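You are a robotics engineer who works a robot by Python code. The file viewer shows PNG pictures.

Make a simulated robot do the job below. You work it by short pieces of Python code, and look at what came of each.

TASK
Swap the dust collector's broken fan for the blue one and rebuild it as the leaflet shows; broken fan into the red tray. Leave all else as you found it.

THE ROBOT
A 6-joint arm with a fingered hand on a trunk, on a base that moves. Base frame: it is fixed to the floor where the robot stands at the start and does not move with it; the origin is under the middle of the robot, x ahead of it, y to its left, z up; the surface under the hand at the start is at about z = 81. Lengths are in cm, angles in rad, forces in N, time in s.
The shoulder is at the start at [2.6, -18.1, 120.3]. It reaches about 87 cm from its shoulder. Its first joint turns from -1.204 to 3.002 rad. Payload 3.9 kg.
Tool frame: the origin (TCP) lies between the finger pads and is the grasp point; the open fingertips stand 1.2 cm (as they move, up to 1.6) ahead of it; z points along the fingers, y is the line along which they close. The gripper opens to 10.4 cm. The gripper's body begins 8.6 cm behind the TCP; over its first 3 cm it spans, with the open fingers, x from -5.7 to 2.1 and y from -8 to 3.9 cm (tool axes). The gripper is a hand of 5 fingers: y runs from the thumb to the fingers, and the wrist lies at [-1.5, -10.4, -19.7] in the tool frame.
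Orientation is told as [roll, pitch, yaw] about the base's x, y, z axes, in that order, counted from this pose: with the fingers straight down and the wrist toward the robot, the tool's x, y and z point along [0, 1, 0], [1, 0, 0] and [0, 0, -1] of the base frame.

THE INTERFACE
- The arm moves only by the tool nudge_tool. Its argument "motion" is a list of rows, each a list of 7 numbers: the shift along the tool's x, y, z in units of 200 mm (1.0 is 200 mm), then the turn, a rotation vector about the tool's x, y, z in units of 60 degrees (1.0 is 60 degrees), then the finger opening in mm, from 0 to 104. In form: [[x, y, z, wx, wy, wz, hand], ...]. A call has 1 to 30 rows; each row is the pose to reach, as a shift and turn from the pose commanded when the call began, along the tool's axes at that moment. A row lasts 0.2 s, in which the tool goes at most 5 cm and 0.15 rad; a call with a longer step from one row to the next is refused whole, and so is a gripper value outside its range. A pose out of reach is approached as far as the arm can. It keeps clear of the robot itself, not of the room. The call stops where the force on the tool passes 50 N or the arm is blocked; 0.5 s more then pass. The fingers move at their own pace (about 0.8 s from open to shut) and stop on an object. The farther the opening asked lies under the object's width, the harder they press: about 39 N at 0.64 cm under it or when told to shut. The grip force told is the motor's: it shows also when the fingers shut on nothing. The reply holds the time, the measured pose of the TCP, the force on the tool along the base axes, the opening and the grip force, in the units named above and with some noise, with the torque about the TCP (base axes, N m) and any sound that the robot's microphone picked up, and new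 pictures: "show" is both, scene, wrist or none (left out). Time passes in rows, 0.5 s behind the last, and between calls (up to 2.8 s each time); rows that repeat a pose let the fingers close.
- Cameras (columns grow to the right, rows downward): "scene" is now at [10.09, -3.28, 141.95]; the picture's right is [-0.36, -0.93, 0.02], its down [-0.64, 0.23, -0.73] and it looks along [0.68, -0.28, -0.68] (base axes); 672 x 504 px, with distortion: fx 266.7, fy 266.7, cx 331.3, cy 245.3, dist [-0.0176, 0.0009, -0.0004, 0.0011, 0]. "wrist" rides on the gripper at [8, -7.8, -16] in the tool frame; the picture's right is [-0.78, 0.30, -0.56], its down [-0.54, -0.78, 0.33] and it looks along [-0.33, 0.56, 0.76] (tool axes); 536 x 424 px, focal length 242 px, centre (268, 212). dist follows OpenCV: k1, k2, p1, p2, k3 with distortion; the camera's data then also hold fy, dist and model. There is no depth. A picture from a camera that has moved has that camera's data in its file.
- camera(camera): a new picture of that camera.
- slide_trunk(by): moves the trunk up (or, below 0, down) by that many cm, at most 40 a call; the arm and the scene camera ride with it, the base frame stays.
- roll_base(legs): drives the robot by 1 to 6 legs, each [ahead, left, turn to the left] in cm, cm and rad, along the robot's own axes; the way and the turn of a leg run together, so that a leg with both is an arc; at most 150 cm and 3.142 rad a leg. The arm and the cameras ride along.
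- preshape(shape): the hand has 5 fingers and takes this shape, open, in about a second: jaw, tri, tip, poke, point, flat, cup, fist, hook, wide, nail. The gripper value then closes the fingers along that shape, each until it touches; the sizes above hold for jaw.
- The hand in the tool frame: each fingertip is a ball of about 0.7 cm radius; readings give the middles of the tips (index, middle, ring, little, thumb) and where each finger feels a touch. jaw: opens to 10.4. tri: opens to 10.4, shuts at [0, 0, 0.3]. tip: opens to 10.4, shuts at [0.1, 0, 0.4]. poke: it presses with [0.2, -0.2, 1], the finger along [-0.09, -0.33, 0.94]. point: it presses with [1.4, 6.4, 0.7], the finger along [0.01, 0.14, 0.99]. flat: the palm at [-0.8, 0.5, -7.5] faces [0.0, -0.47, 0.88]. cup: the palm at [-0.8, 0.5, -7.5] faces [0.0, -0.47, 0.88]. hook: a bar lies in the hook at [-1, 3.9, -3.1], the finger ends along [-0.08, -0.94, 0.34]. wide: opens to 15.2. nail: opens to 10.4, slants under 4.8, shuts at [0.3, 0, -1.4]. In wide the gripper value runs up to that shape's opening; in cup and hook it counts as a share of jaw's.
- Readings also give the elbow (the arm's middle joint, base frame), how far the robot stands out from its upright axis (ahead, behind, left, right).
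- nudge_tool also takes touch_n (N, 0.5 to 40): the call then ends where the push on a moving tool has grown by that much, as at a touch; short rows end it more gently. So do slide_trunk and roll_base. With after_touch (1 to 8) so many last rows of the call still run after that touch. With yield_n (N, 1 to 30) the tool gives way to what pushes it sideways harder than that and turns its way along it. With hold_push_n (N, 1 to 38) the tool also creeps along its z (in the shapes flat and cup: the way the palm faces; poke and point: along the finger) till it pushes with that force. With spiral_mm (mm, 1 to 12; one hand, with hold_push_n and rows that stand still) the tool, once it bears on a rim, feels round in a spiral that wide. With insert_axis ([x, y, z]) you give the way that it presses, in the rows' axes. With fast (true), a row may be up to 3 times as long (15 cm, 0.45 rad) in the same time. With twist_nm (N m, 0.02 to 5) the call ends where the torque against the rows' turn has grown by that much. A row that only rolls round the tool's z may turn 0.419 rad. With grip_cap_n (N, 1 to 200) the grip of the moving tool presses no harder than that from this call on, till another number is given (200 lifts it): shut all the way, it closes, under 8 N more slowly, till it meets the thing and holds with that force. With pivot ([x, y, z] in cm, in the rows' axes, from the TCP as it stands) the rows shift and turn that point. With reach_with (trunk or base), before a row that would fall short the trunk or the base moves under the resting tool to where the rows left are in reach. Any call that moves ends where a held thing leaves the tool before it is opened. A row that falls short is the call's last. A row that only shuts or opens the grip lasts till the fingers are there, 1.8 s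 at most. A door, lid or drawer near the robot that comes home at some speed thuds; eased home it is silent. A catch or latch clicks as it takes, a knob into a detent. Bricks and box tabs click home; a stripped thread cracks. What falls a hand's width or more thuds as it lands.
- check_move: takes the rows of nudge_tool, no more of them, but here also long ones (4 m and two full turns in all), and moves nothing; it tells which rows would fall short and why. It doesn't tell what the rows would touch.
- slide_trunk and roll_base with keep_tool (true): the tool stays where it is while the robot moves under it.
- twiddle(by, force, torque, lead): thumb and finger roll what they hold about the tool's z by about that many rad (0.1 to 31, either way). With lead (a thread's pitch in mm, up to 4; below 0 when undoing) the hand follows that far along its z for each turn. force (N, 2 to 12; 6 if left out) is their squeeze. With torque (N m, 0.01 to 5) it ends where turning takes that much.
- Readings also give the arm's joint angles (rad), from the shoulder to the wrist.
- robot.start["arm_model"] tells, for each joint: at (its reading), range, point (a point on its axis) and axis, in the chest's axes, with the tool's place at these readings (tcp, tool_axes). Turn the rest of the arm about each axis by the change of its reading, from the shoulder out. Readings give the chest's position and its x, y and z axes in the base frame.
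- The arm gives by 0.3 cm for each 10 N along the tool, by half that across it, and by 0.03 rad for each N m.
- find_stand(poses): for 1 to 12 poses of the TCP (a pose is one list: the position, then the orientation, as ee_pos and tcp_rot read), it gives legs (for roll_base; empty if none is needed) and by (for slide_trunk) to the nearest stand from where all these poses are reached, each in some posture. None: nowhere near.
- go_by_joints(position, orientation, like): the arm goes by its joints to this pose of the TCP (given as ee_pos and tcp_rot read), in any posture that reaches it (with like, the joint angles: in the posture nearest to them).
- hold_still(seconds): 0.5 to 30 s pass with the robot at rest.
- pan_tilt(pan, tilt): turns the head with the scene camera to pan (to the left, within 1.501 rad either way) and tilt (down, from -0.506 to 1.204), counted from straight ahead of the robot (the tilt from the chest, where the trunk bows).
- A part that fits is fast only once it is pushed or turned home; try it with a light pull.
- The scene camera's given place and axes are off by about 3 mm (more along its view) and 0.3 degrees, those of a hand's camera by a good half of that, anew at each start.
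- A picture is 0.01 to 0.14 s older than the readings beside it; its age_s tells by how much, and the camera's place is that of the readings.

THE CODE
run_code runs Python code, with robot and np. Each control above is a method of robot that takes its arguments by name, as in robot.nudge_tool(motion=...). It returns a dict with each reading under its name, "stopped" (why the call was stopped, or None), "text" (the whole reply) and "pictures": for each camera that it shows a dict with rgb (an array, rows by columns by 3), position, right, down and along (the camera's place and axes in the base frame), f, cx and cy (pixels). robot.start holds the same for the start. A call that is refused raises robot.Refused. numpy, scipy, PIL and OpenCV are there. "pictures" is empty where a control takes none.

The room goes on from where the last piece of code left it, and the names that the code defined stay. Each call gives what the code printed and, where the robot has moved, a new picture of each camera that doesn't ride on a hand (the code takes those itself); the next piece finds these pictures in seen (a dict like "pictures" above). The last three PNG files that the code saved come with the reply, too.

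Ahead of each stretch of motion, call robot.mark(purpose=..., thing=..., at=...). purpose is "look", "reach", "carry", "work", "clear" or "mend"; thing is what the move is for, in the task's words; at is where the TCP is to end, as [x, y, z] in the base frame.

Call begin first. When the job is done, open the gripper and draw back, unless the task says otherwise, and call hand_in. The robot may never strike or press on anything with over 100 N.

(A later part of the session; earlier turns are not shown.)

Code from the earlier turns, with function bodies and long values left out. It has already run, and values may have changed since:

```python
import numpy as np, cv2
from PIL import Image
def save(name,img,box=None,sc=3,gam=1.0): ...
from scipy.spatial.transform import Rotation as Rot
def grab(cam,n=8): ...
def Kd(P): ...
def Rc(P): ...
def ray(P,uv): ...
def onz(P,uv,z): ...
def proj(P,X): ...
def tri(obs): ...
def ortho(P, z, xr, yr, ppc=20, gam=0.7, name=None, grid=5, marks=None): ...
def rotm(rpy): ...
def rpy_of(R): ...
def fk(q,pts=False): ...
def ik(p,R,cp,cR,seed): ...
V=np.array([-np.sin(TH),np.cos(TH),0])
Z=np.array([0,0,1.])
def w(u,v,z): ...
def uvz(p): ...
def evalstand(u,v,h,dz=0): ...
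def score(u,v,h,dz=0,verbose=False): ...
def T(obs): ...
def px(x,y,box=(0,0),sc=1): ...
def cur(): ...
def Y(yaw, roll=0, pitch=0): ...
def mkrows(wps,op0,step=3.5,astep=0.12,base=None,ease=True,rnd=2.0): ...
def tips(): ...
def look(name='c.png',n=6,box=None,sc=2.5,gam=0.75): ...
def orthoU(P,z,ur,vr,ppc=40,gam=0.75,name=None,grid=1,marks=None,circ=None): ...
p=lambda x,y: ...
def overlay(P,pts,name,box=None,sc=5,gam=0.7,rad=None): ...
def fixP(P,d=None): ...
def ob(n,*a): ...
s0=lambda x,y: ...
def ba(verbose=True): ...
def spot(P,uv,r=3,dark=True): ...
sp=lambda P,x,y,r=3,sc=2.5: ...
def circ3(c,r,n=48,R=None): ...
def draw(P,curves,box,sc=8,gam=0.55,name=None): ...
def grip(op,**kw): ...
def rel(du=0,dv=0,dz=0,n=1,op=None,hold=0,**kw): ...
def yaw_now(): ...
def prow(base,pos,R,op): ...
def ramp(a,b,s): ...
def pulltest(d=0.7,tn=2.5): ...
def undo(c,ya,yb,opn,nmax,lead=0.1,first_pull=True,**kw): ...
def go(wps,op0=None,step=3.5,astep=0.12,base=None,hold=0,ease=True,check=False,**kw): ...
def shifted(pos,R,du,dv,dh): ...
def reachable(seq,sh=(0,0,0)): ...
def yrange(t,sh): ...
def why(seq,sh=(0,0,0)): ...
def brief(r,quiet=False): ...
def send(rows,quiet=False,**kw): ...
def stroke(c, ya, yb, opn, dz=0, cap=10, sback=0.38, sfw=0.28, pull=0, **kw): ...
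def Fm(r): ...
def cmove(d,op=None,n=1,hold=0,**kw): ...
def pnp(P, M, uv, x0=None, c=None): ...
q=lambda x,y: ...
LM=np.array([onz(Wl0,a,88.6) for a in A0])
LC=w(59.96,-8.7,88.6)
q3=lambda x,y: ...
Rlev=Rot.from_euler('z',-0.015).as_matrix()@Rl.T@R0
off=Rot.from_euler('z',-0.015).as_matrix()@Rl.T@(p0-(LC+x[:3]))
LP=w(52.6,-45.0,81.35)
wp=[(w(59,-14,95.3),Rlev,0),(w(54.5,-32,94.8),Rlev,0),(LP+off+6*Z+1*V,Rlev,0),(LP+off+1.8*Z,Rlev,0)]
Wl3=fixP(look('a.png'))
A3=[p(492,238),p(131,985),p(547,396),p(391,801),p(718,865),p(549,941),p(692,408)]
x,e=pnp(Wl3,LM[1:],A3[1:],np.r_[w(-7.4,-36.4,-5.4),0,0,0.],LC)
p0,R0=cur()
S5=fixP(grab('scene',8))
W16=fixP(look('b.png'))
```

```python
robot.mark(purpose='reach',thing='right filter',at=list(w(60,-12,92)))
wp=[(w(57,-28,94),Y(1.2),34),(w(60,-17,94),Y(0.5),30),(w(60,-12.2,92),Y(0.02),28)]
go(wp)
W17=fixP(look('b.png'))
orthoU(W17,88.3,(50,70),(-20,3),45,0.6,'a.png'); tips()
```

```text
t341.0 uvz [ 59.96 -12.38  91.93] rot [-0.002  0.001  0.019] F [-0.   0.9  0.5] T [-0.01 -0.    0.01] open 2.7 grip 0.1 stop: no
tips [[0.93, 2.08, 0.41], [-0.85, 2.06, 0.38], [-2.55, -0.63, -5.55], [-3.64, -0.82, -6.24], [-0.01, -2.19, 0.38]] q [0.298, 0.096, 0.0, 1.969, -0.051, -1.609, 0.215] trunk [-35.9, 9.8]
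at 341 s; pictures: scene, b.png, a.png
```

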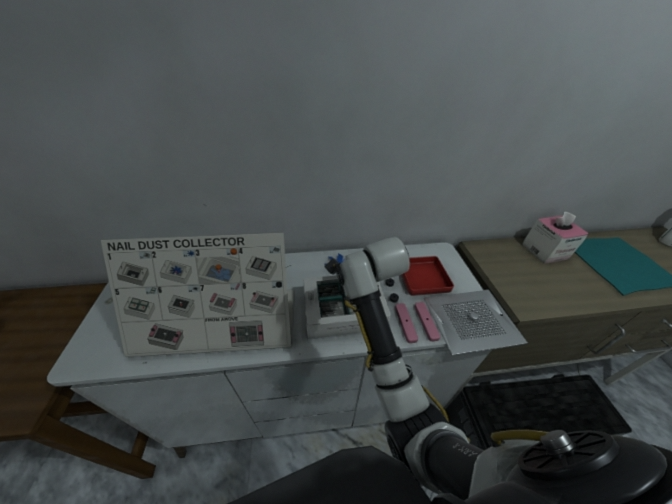

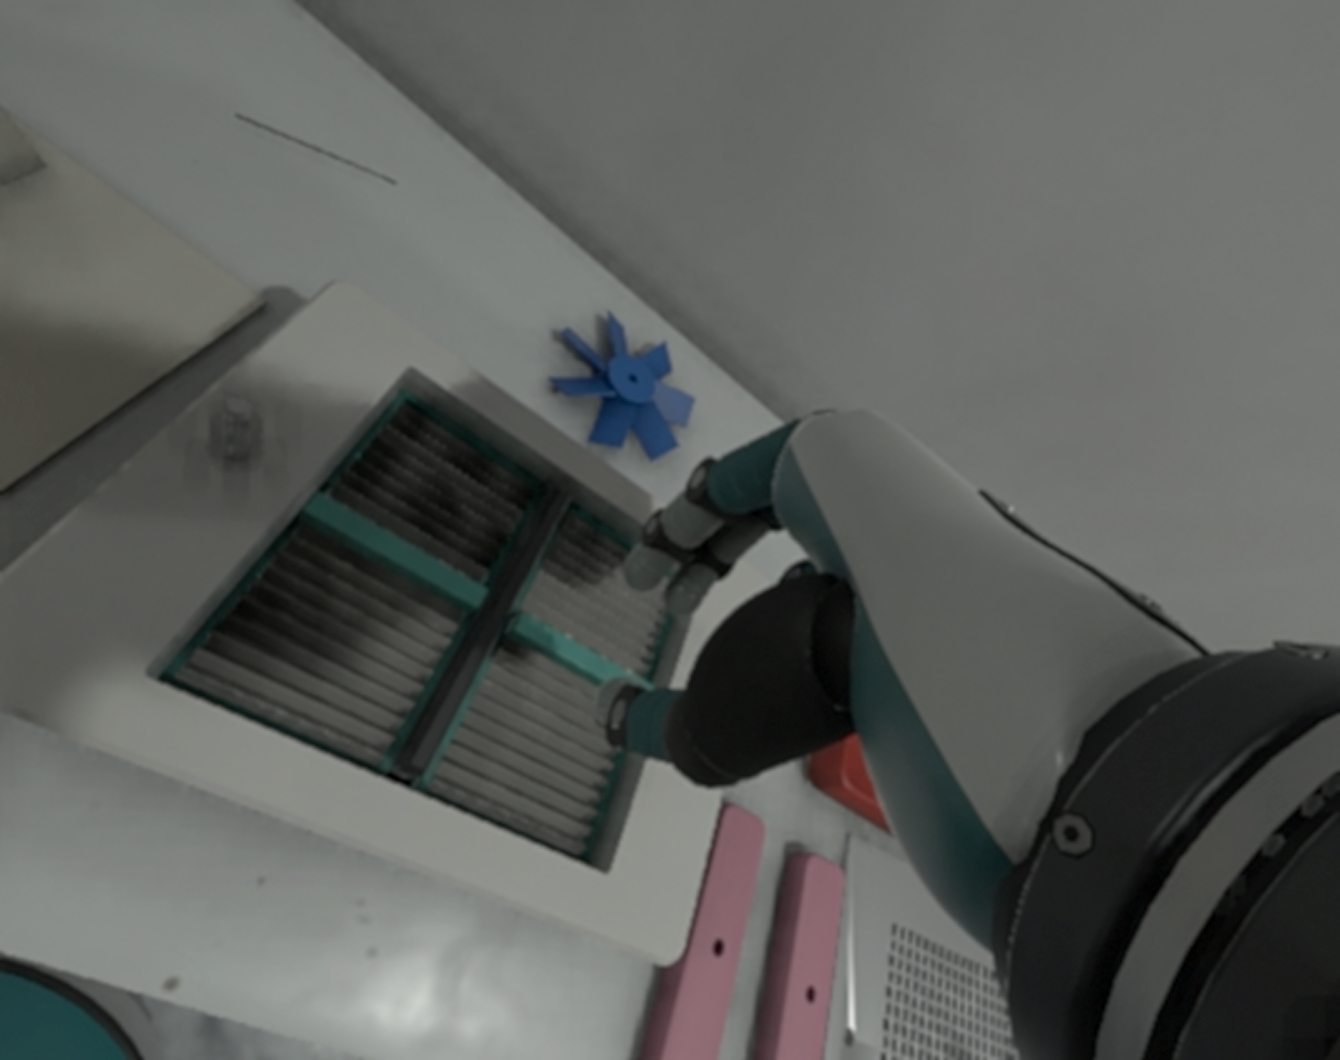

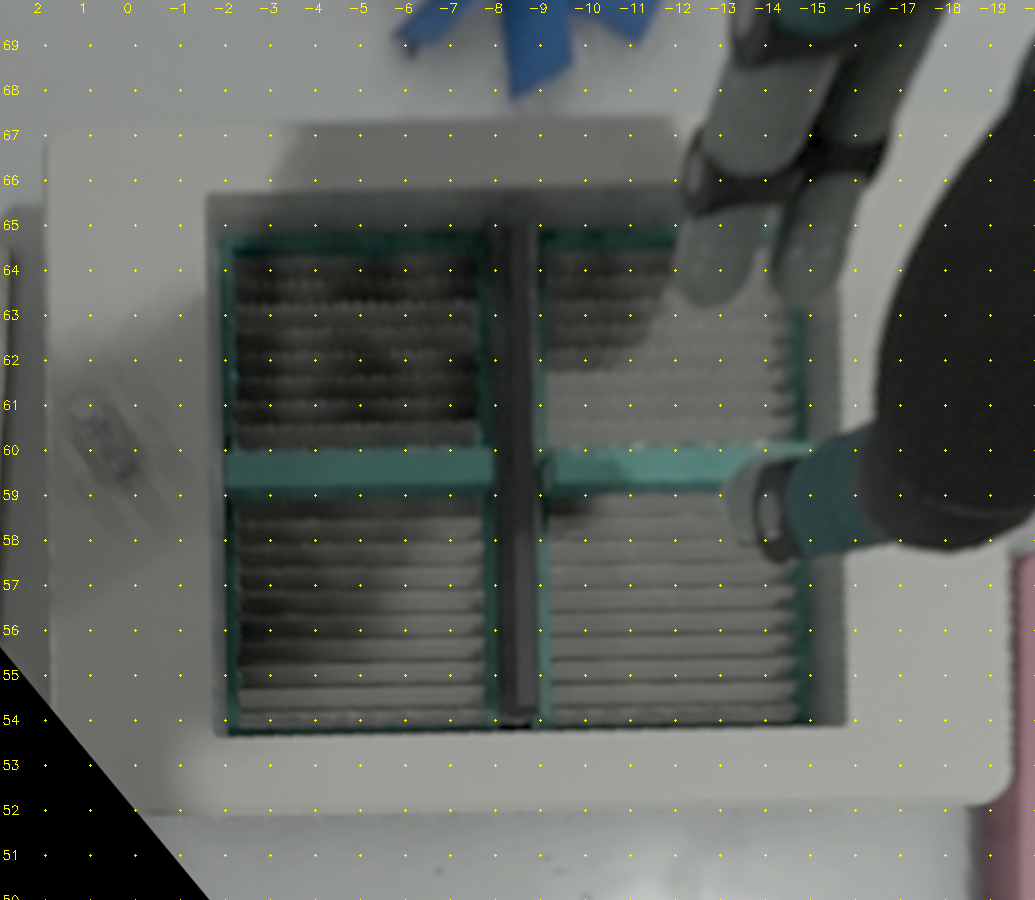

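```python
def box3(u0,u1,v0,v1,z,yaw=0.018,c=(59.8,-8.7)):
    o=[]
    for a,b_ in((u0,v0),(u0,v1),(u1,v1),(u1,v0)):
        o.append(w(c[0]+a*np.cos(yaw)-b_*np.sin(yaw),c[1]+a*np.sin(yaw)+b_*np.cos(yaw),z))
    return np.array(o)
cv=[box3(-6,6,-7,7,88.3),box3(-0.35,0.35,-6.8,-0.5,88.1),box3(-5.85,5.85,-6.85,-0.5,86.9),box3(-5.85,5.85,-0.25,0.25,88.1)]
a=draw(W16,cv,(265,35,360,155),8,0.6); b_=draw(W16,[],(265,35,360,155),8,0.6)
Image.fromarray(np.hstack([a,b_])).save('a.png')
draw(Wl3,[],(345,0,430,85),12,0.6,'b.png')
draw(W17,cv,(55,135,300,360),5,0.6,'c.png');
```

```text
at 341 s; pictures: a.png, b.png, c.png
```

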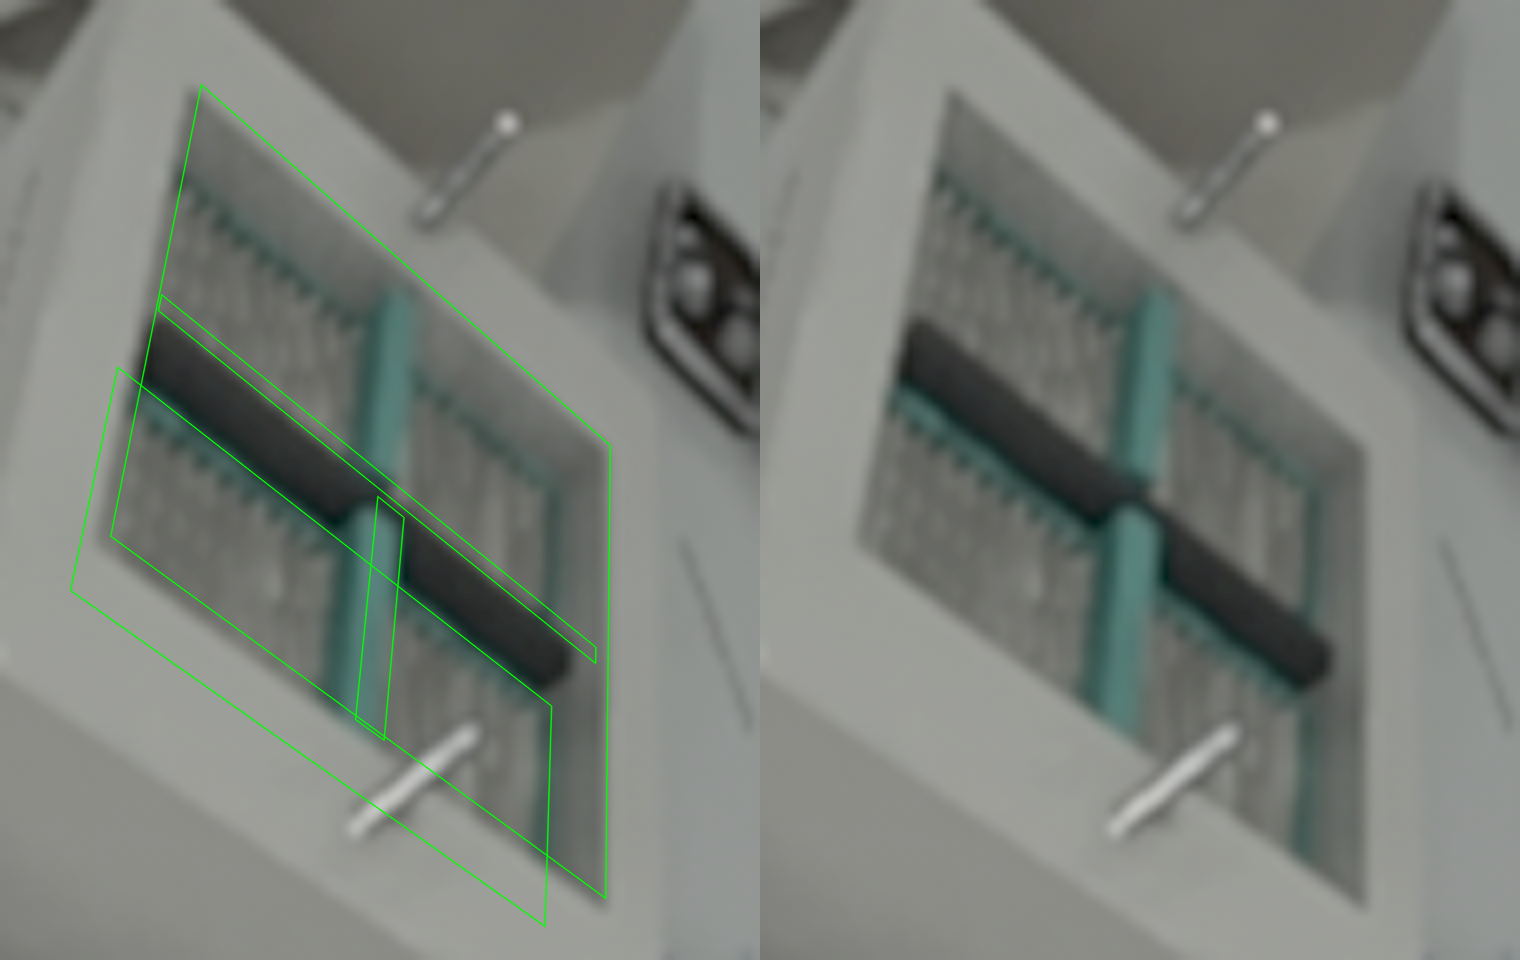

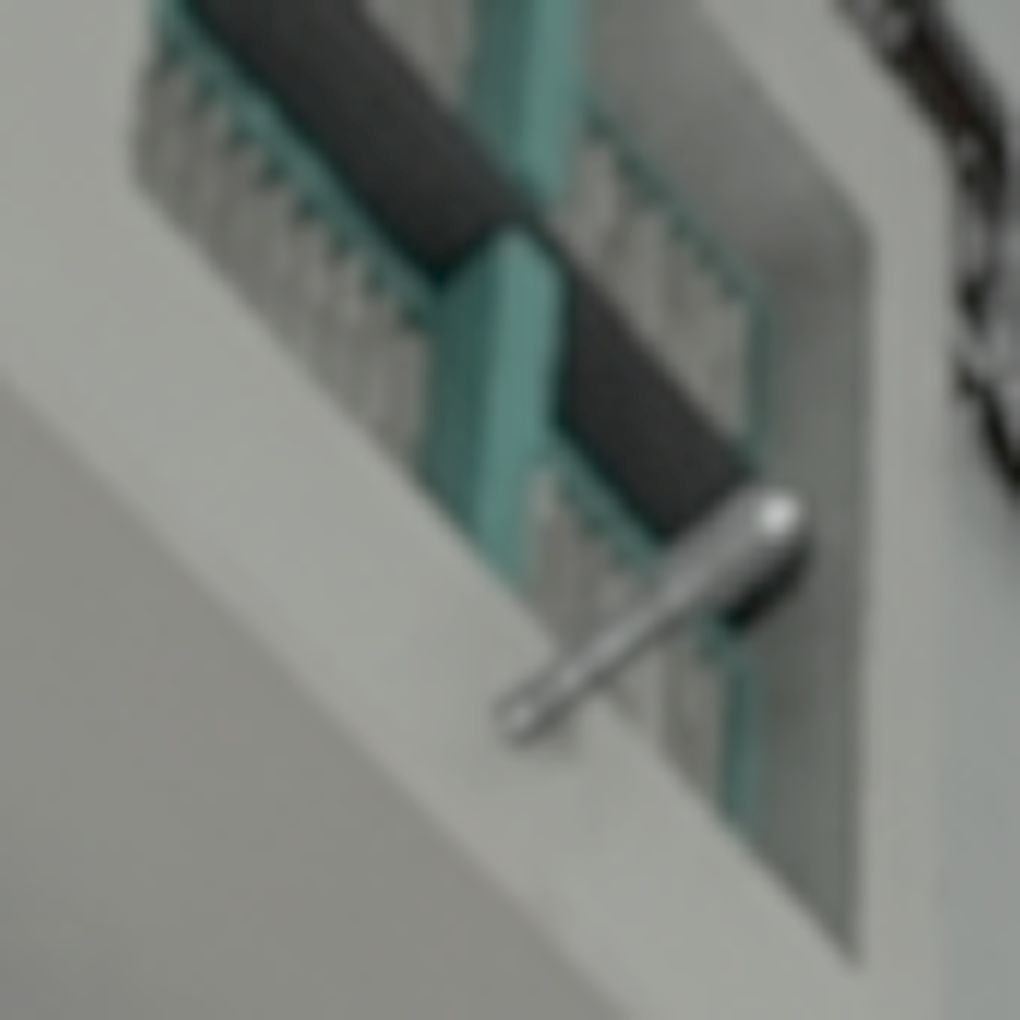

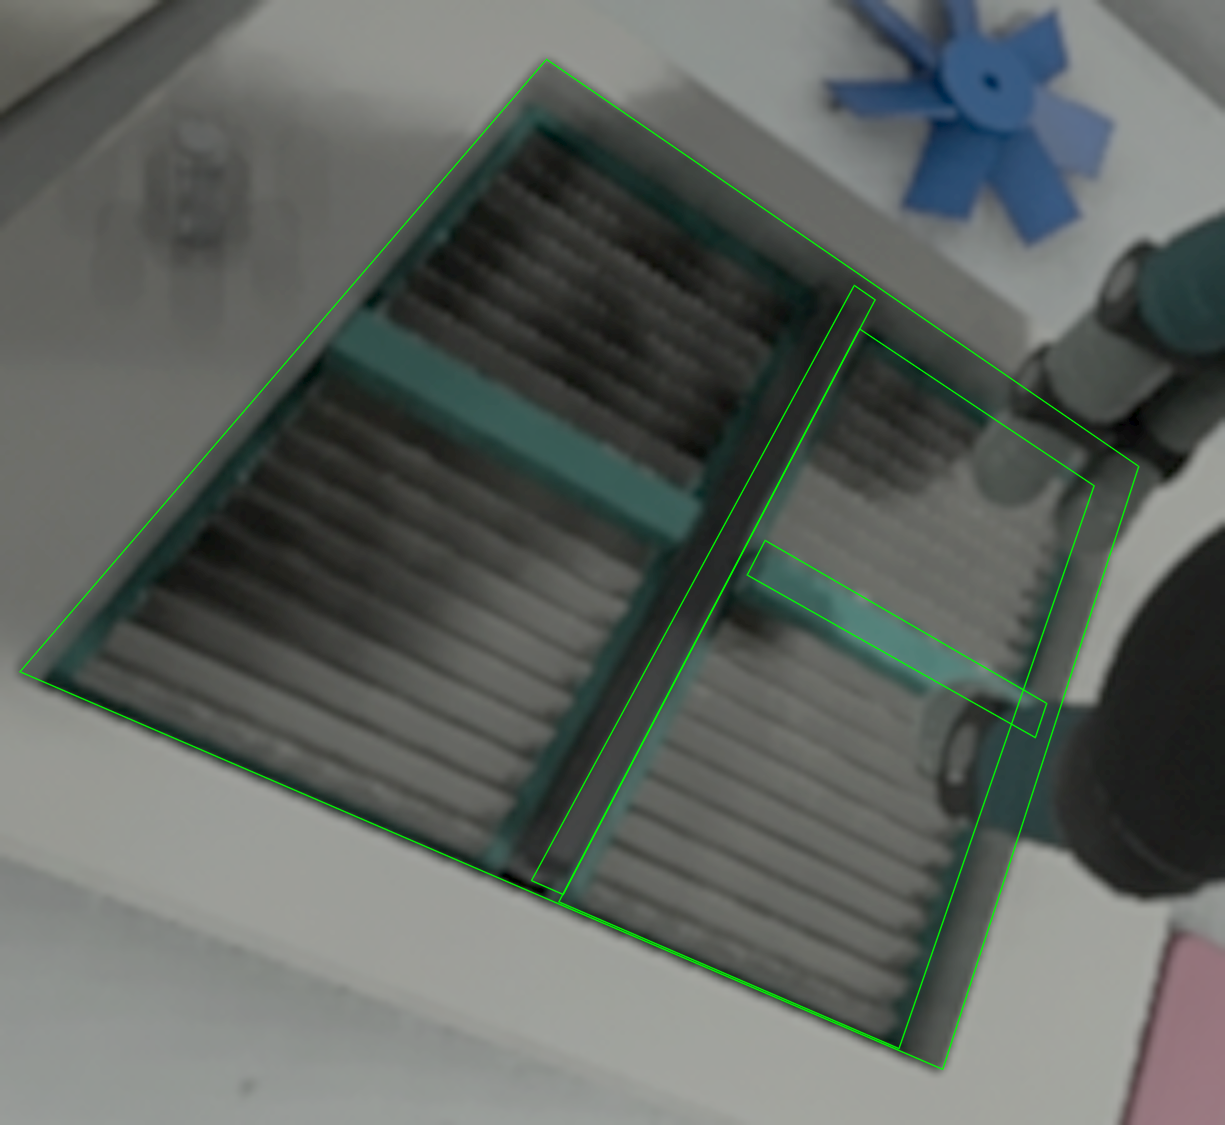

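```python
FR=w(59.85,-12.25,88.6)
go([(FR,Y(0.018),22)],step=1.3)
r=rel(dz=-0.95,n=4,touch_n=2)
if r['stopped']: rel(dz=0.1)
r=grip(0,grip_cap_n=12); filR_pick=cur()
Wf0=fixP(grab('wrist',6))
robot.mark(purpose='carry',thing='right filter',at=list(w(77,-26,83)))
r=rel(dz=3.8,n=8,touch_n=6)
Wf1=fixP(look('a.png'))
```

```text
t342.5 uvz [ 59.75 -12.15  88.45] rot [-0.001 -0.002  0.021] F [-0.1 -0.4 -0.6] T [-0.    0.01 -0.01] open 2.09 grip 0.0 stop: no
t343.9 uvz [ 59.82 -12.21  87.82] rot [-0.001  0.     0.021] F [ 0.2 -0.5 -0.1] T [-0.02  0.03  0.  ] open 2.09 grip 0.0 stop: stopped in row 4: the force on the tool changed by as much a
t344.4 uvz [ 59.84 -12.09  88.11] rot [-0.001 -0.002  0.021] F [ 0.1 -0.3 -0.1] T [-0.    0.01 -0.04] open 2.09 grip 0.0 stop: no
t346.1 uvz [ 59.9  -12.1   88.04] rot [-0.001 -0.002  0.021] Fm [0.6 0.  0.2] T [-0.02 -0.05  0.02] open 0.53 grip 12.1 stop: no
   | touch: [[0.81, 0.4, 0.41], [-0.92, 0.4, 0.39], -, -, [0.05, -0.39, 0.26]]
t348.1 uvz [ 59.76 -12.11  91.91] rot [-0.001 -0.002  0.021] F [0.1 0.6 0.2] T [0.   0.   0.03] open 0.52 grip 12.2 stop: no
   | touch: [[0.78, 0.41, 0.26], [-0.8, 0.42, 0.36], -, -, [-0.03, -0.43, 0.31]]
at 348 s; pictures: scene, a.png
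```

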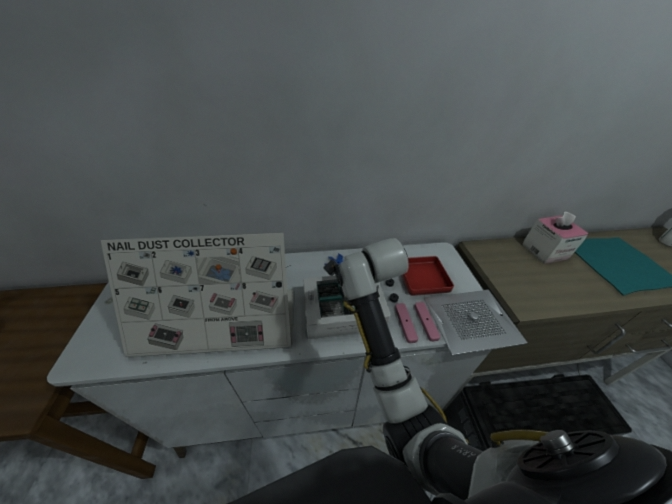

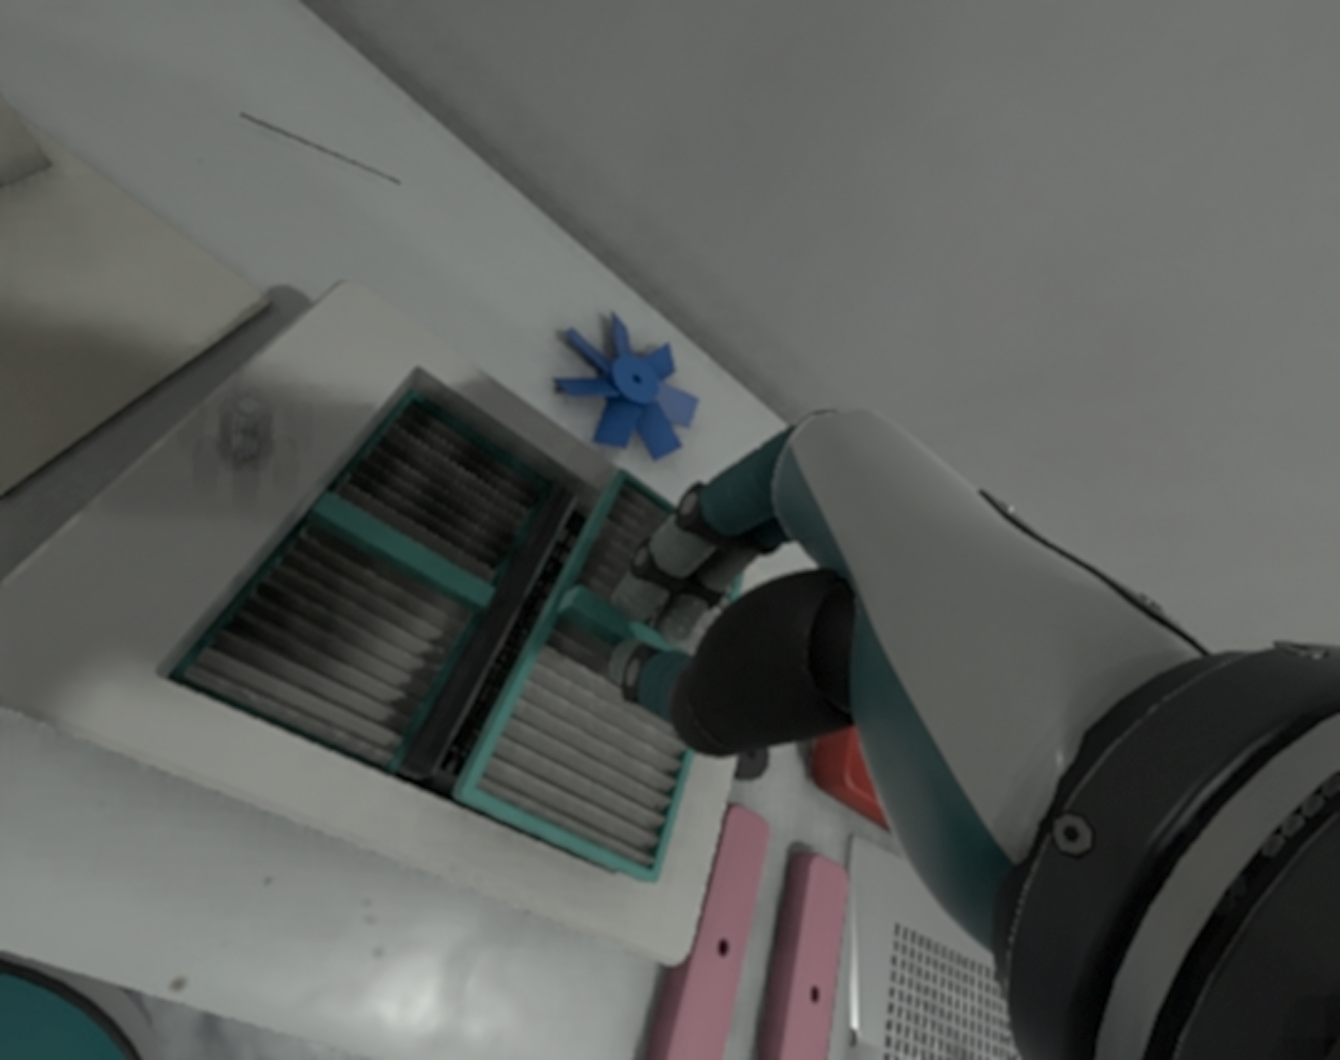

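```python
go([(w(62,-12.5,93.3),Y(0.02),0),(w(70,-16,93.6),Y(0.01),0),(w(76.5,-24.5,90.5),Y(0),0),(w(77,-25.7,87),Y(0),0),(w(77,-25.7,84.2),Y(0),0)],step=3.2)
Wf2=fixP(look('a.png'))
r=rel(dz=-1.8,n=6,touch_n=2.5); filR_place=cur()
robot.mark(purpose='clear',thing='right filter',at=list(w(77,-25.7,88)))
rel(dz=0.05,op=20,n=2,hold=1)
Wf3=fixP(grab('wrist',4))
robot.mark(purpose='reach',thing='left filter',at=list(w(59.75,-5.1,88.6)))
go([(w(76.8,-25.5,88),Y(0),20),(w(71,-17,93.5),Y(0.02),20),(w(61,-6.5,93),Y(0.02),20),(w(59.75,-5.15,90.5),Y(0.02),20)])
W18=fixP(look('b.png')); orthoU(W18,88.3,(50,70),(-20,3),45,0.6,'c.png');
```

```text
t351.0 uvz [ 77.02 -25.68  83.89] rot [-0.001 -0.001 -0.005] F [ 0.6 -0.3 -0.2] T [ 0.04 -0.03  0.03] open 0.52 grip 12.1 stop: no
   | touch: [[0.79, 0.42, 0.3], [-0.77, 0.43, 0.34], -, -, [0.03, -0.41, 0.31]]
t352.7 uvz [ 77.18 -25.72  83.12] rot [ 0.    -0.003 -0.005] F [-0.2  1.2  0.8] T [-0.02 -0.01  0.04] open 0.39 grip 11.6 stop: stopped in row 6: the force on the tool changed by as much a
   | touch: [[0.93, 0.42, 0.43], [-0.9, 0.34, 0.41], -, -, [0.05, -0.43, 0.31]]
t355.2 uvz [ 76.9  -25.84  83.2 ] rot [-0.001 -0.003 -0.005] F [ 0.1 -0.8  0. ] T [-0.02 -0.01  0.  ] open 2.12 grip 0.0 stop: no
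t358.1 uvz [59.86 -5.17 90.5 ] rot [-0.001  0.001  0.017] F [-0.5  0.7  0.1] T [-0.03 -0.01 -0.02] open 2.12 grip 0.0 stop: no
at 358 s; pictures: scene, a.png, b.png, c.png
```

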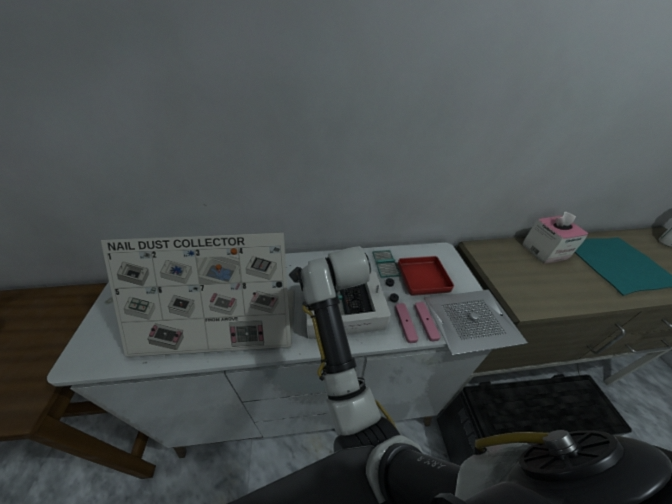

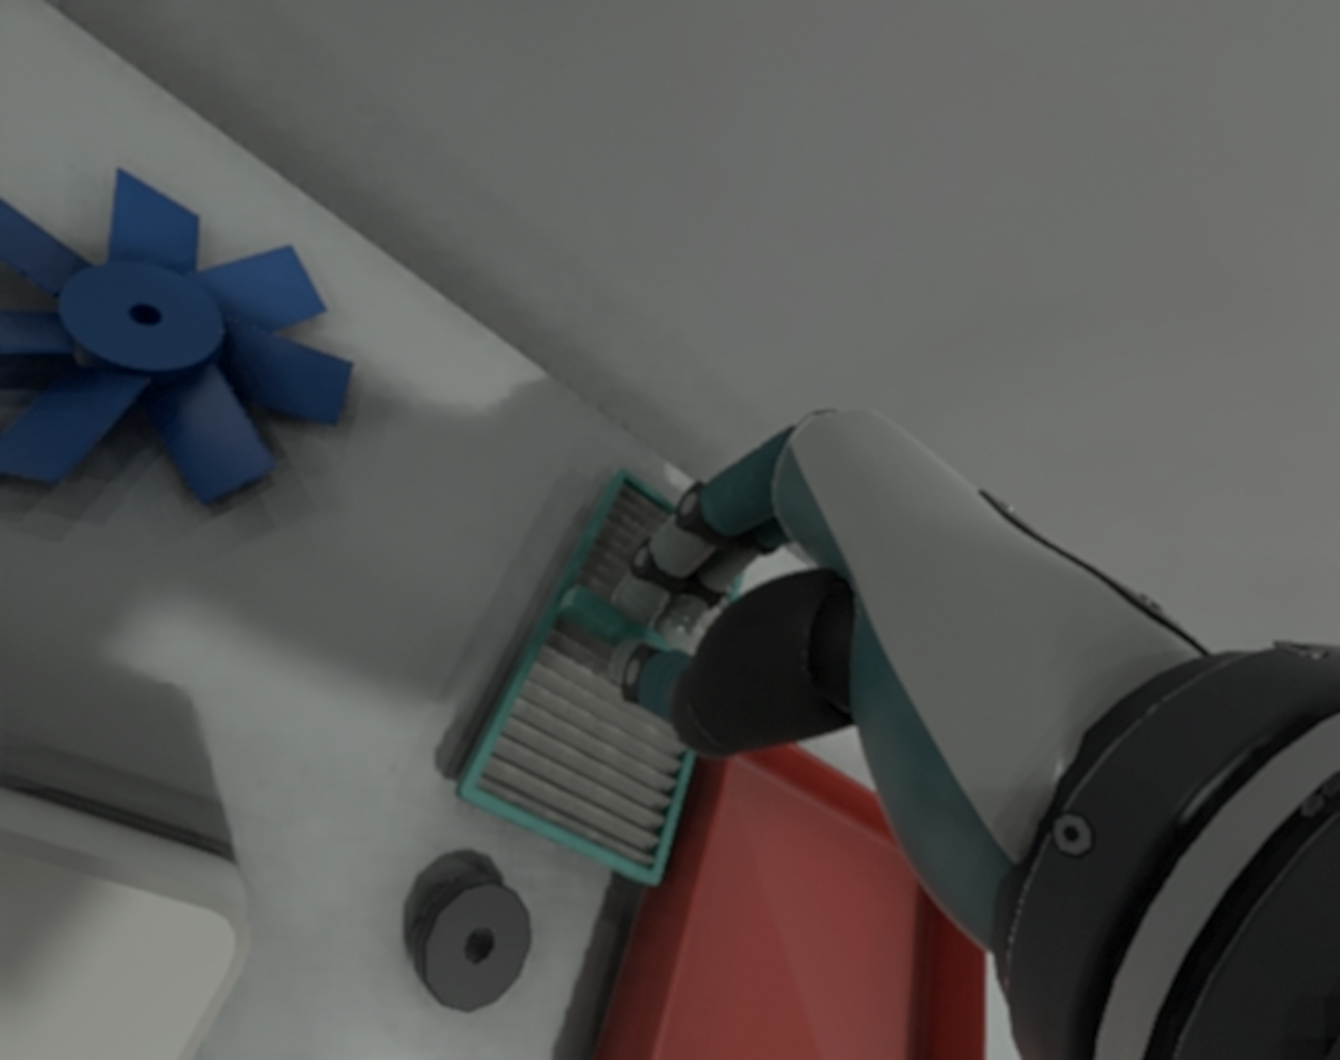

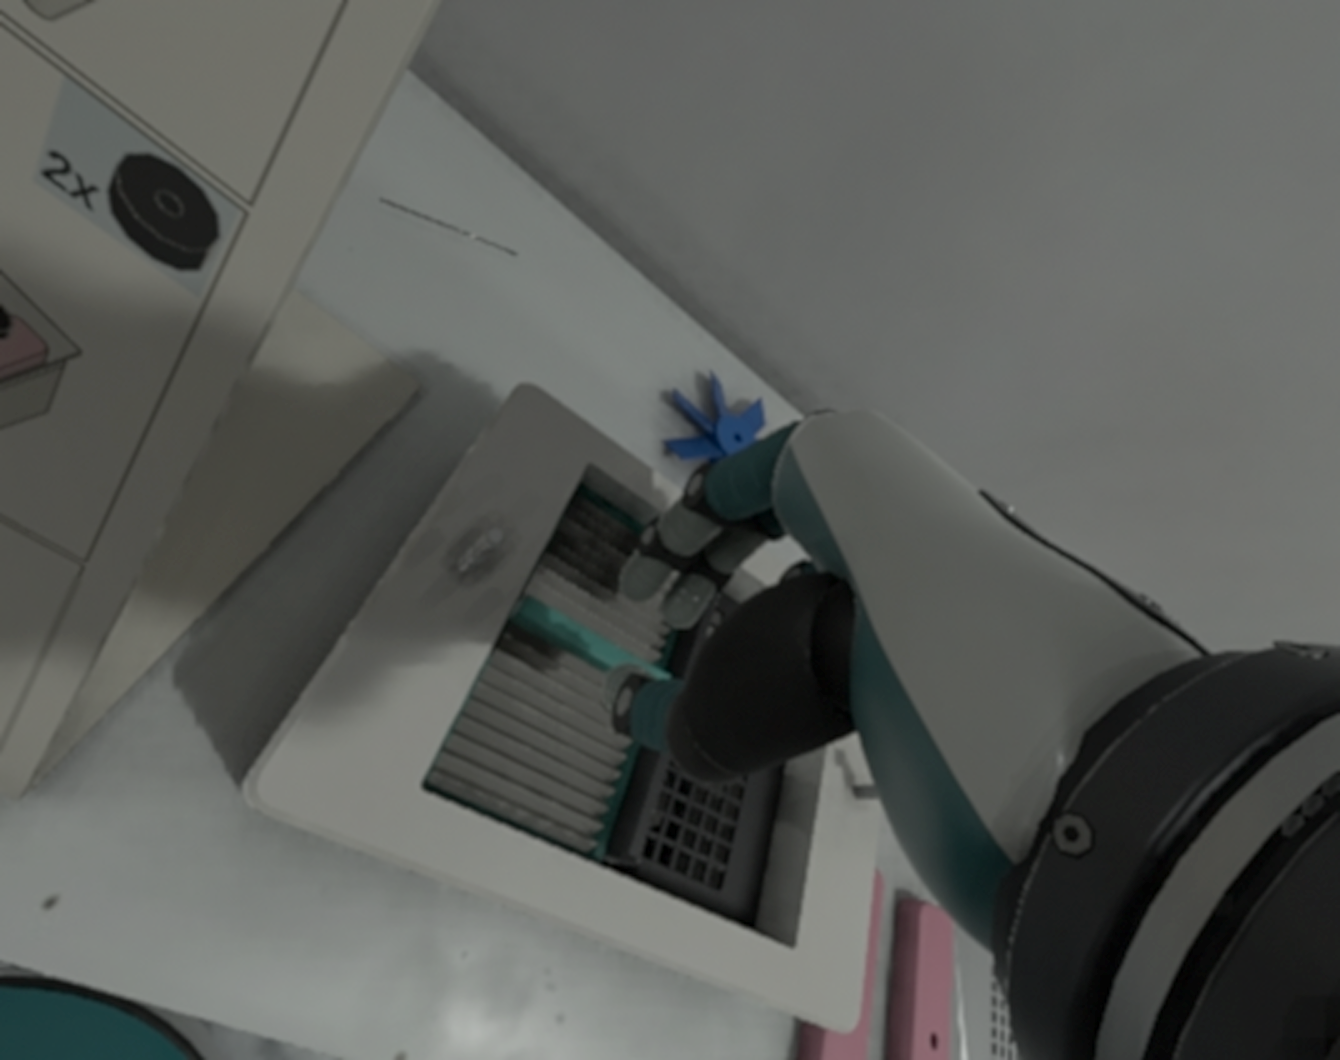

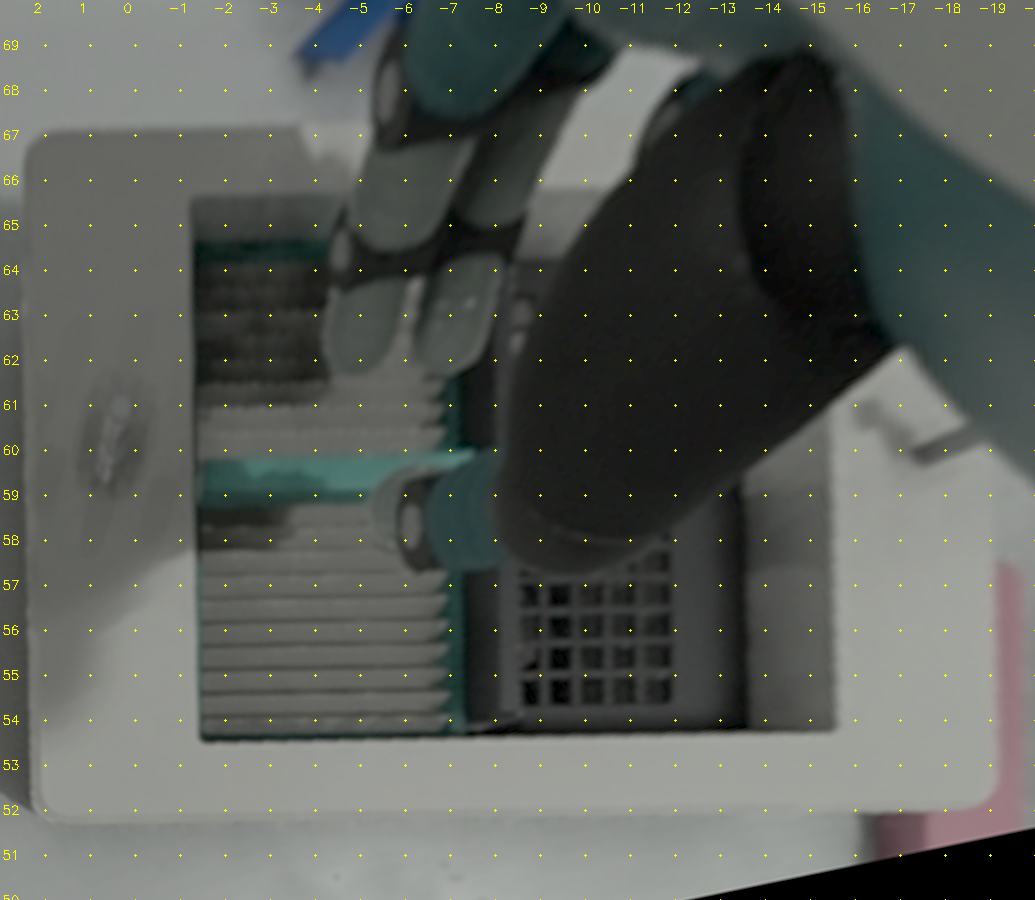

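```python
go([(w(59.72,-4.95,88.02),Y(0.018),21)],step=1.2)
r=grip(0,grip_cap_n=12); filL_pick=cur()
Wg0=fixP(grab('wrist',6))
robot.mark(purpose='carry',thing='left filter',at=list(w(77,-18.6,83.1)))
r=rel(dz=3.8,n=8,touch_n=6); assert r['stopped'] is None and r['opening']>0.3
Wg1=fixP(look('a.png'))
go([(w(62,-6.5,93),Y(0.02),0),(w(71,-13,93),Y(0.01),0),(w(76.5,-18,90.5),Y(0),0),(w(77,-18.6,87),Y(0),0),(w(77,-18.6,84.2),Y(0),0)],step=3.2)
Wg2=fixP(look('b.png'))
```

```text
Traceback (most recent call last):
  File "code49", line 2, in <module>
    go([(w(59.72,-4.95,88.02),Y(0.018),21)],step=1.2)
    ~~^^^^^^^^^^^^^^^^^^^^^^^^^^^^^^^^^^^^^^^^^^^^^^^
  File "code21", line 9, in go
    if 'fall short' in c.split('\n')[0]: raise RuntimeError(c)
                                         ^^^^^^^^^^^^^^^^^^^^^
RuntimeError: would fall short: row 4, 5 (row 4: the arm would meet the robot's body; short by 0.5 cm and 0.0 rad; the last pose is in reach with the trunk moved by -5.0 cm; with reach_with the robot looks for a place from which the rows are in reach)
fingertips at the last pose, as now bent (base frame): [[55.0, -27.7, 87.6], [54.4, -29.3, 87.6], [51.5, -29.9, 93.5], [51.0, -30.8, 94.2], [51.5, -27.2, 87.7]]
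at 358 s; pictures: scene
```

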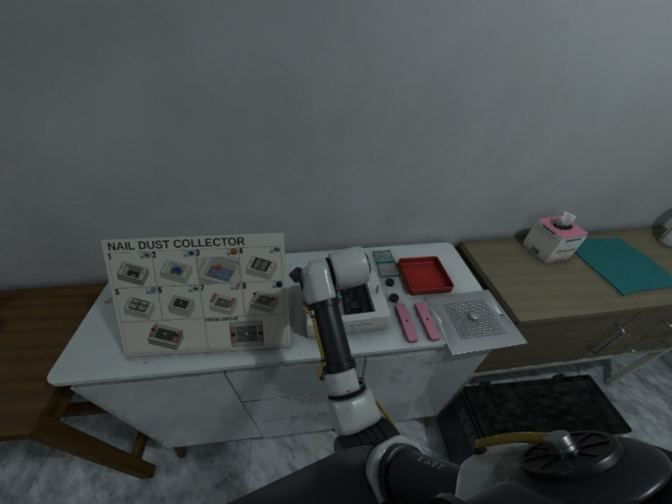

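```python
for v in(-5.2,-5.4,-5.6): go([(w(59.72,v,88.02),Y(0.018),21),(w(59.72,v,87.6),Y(0.018),21)],step=1.2,check=True)
robot.mark(purpose='reach',thing='left filter',at=list(w(59.72,-5.7,88.0)))
go([(w(59.72,-5.7,88.02),Y(0.018),21)],step=1.2)
r=grip(0,grip_cap_n=12); filL_pick=cur()
Wg0=fixP(grab('wrist',6))
robot.mark(purpose='carry',thing='left filter',at=list(w(77,-19.3,83.1)))
r=rel(dz=3.8,n=8,touch_n=6); assert r['stopped'] is None and r['opening']>0.3
Wg1=fixP(look('a.png'))
go([(w(62,-7,93),Y(0.02),0),(w(71,-13.5,93),Y(0.01),0),(w(76.5,-18.7,90.5),Y(0),0),(w(77,-19.3,87),Y(0),0),(w(77,-19.3,84.4),Y(0),0)],step=3.2)
Wg2=fixP(look('b.png'))
```

```text
5 every row is in reach
5 every row is in reach
5 every row is in reach
t359.4 uvz [59.75 -5.66 88.09] rot [0.    0.001 0.017] F [ 0.4  0.2 -0.1] T [-0.02 -0.01  0.  ] open 2.12 grip 0.0 stop: no
t361.2 uvz [59.78 -5.67 88.07] rot [-0.001 -0.001  0.017] Fm [0.6 0.  0.1] T [ 0.02 -0.01 -0.01] open 0.18 grip 12.3 stop: no
   | touch: [[0.96, 0.4, 0.46], [-0.82, 0.42, 0.44], -, -, [-0.03, -0.47, 0.42]]
t363.5 uvz [59.71 -5.8  91.81] rot [-0.001  0.001  0.017] F [-0.2 -0.2 -0.4] T [-0.05  0.01  0.02] open 0.19 grip 11.7 stop: no
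   | touch: [[0.89, 0.43, 0.41], [-0.76, 0.36, 0.38], -, -, [0.05, -0.36, 0.32]]
Traceback (most recent call last):
  File "code50", line 8, in <module>
    r=rel(dz=3.8,n=8,touch_n=6); assert r['stopped'] is None and r['opening']>0.3
                                        ^^^^^^^^^^^^^^^^^^^^^^^^^^^^^^^^^^^^^^^^^
AssertionError
at 363 s; pictures: scene
```

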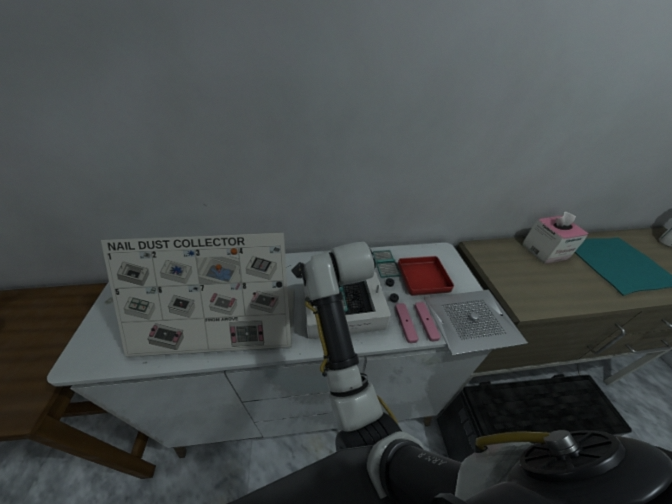

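```python
Wg1=fixP(look('a.png'))
```

```text
at 363 s; pictures: a.png
```

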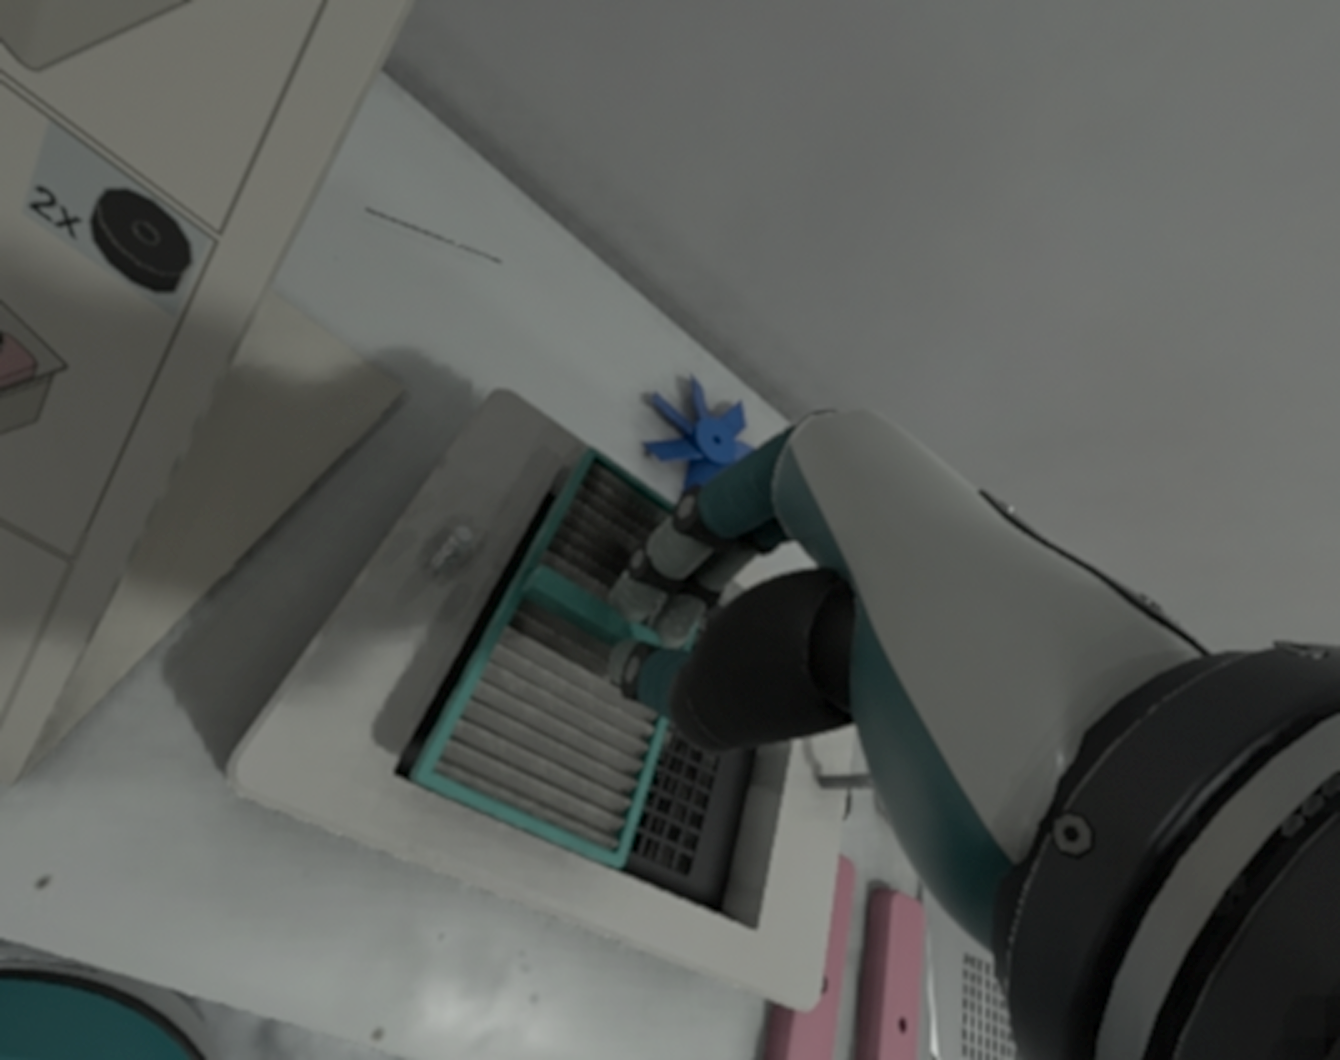

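```python
go([(w(62,-7,93),Y(0.02),0),(w(71,-13.5,93),Y(0.01),0),(w(76.5,-18.7,90.5),Y(0),0),(w(77,-19.4,87),Y(0),0),(w(77,-19.4,84.6),Y(0),0)],step=3.2)
Wg2=fixP(look('b.png'))
Image.fromarray(np.hstack([orthoU(Wg2,82.3,(66,87),(-31,-4),28,0.6),orthoU(Wf2,82.3,(66,87),(-31,-4),28,0.6)])).save('a.png')
```

```text
t366.1 uvz [ 77.19 -19.32  84.42] rot [0.002 0.002 0.002] F [ 0.1  0.7 -0.8] T [-0.    0.03  0.01] open 0.19 grip 12.2 stop: no
   | touch: [[0.81, 0.39, 0.38], [-0.81, 0.35, 0.41], -, -, [0.12, -0.4, 0.25]]
at 366 s; pictures: scene, b.png, a.png
```

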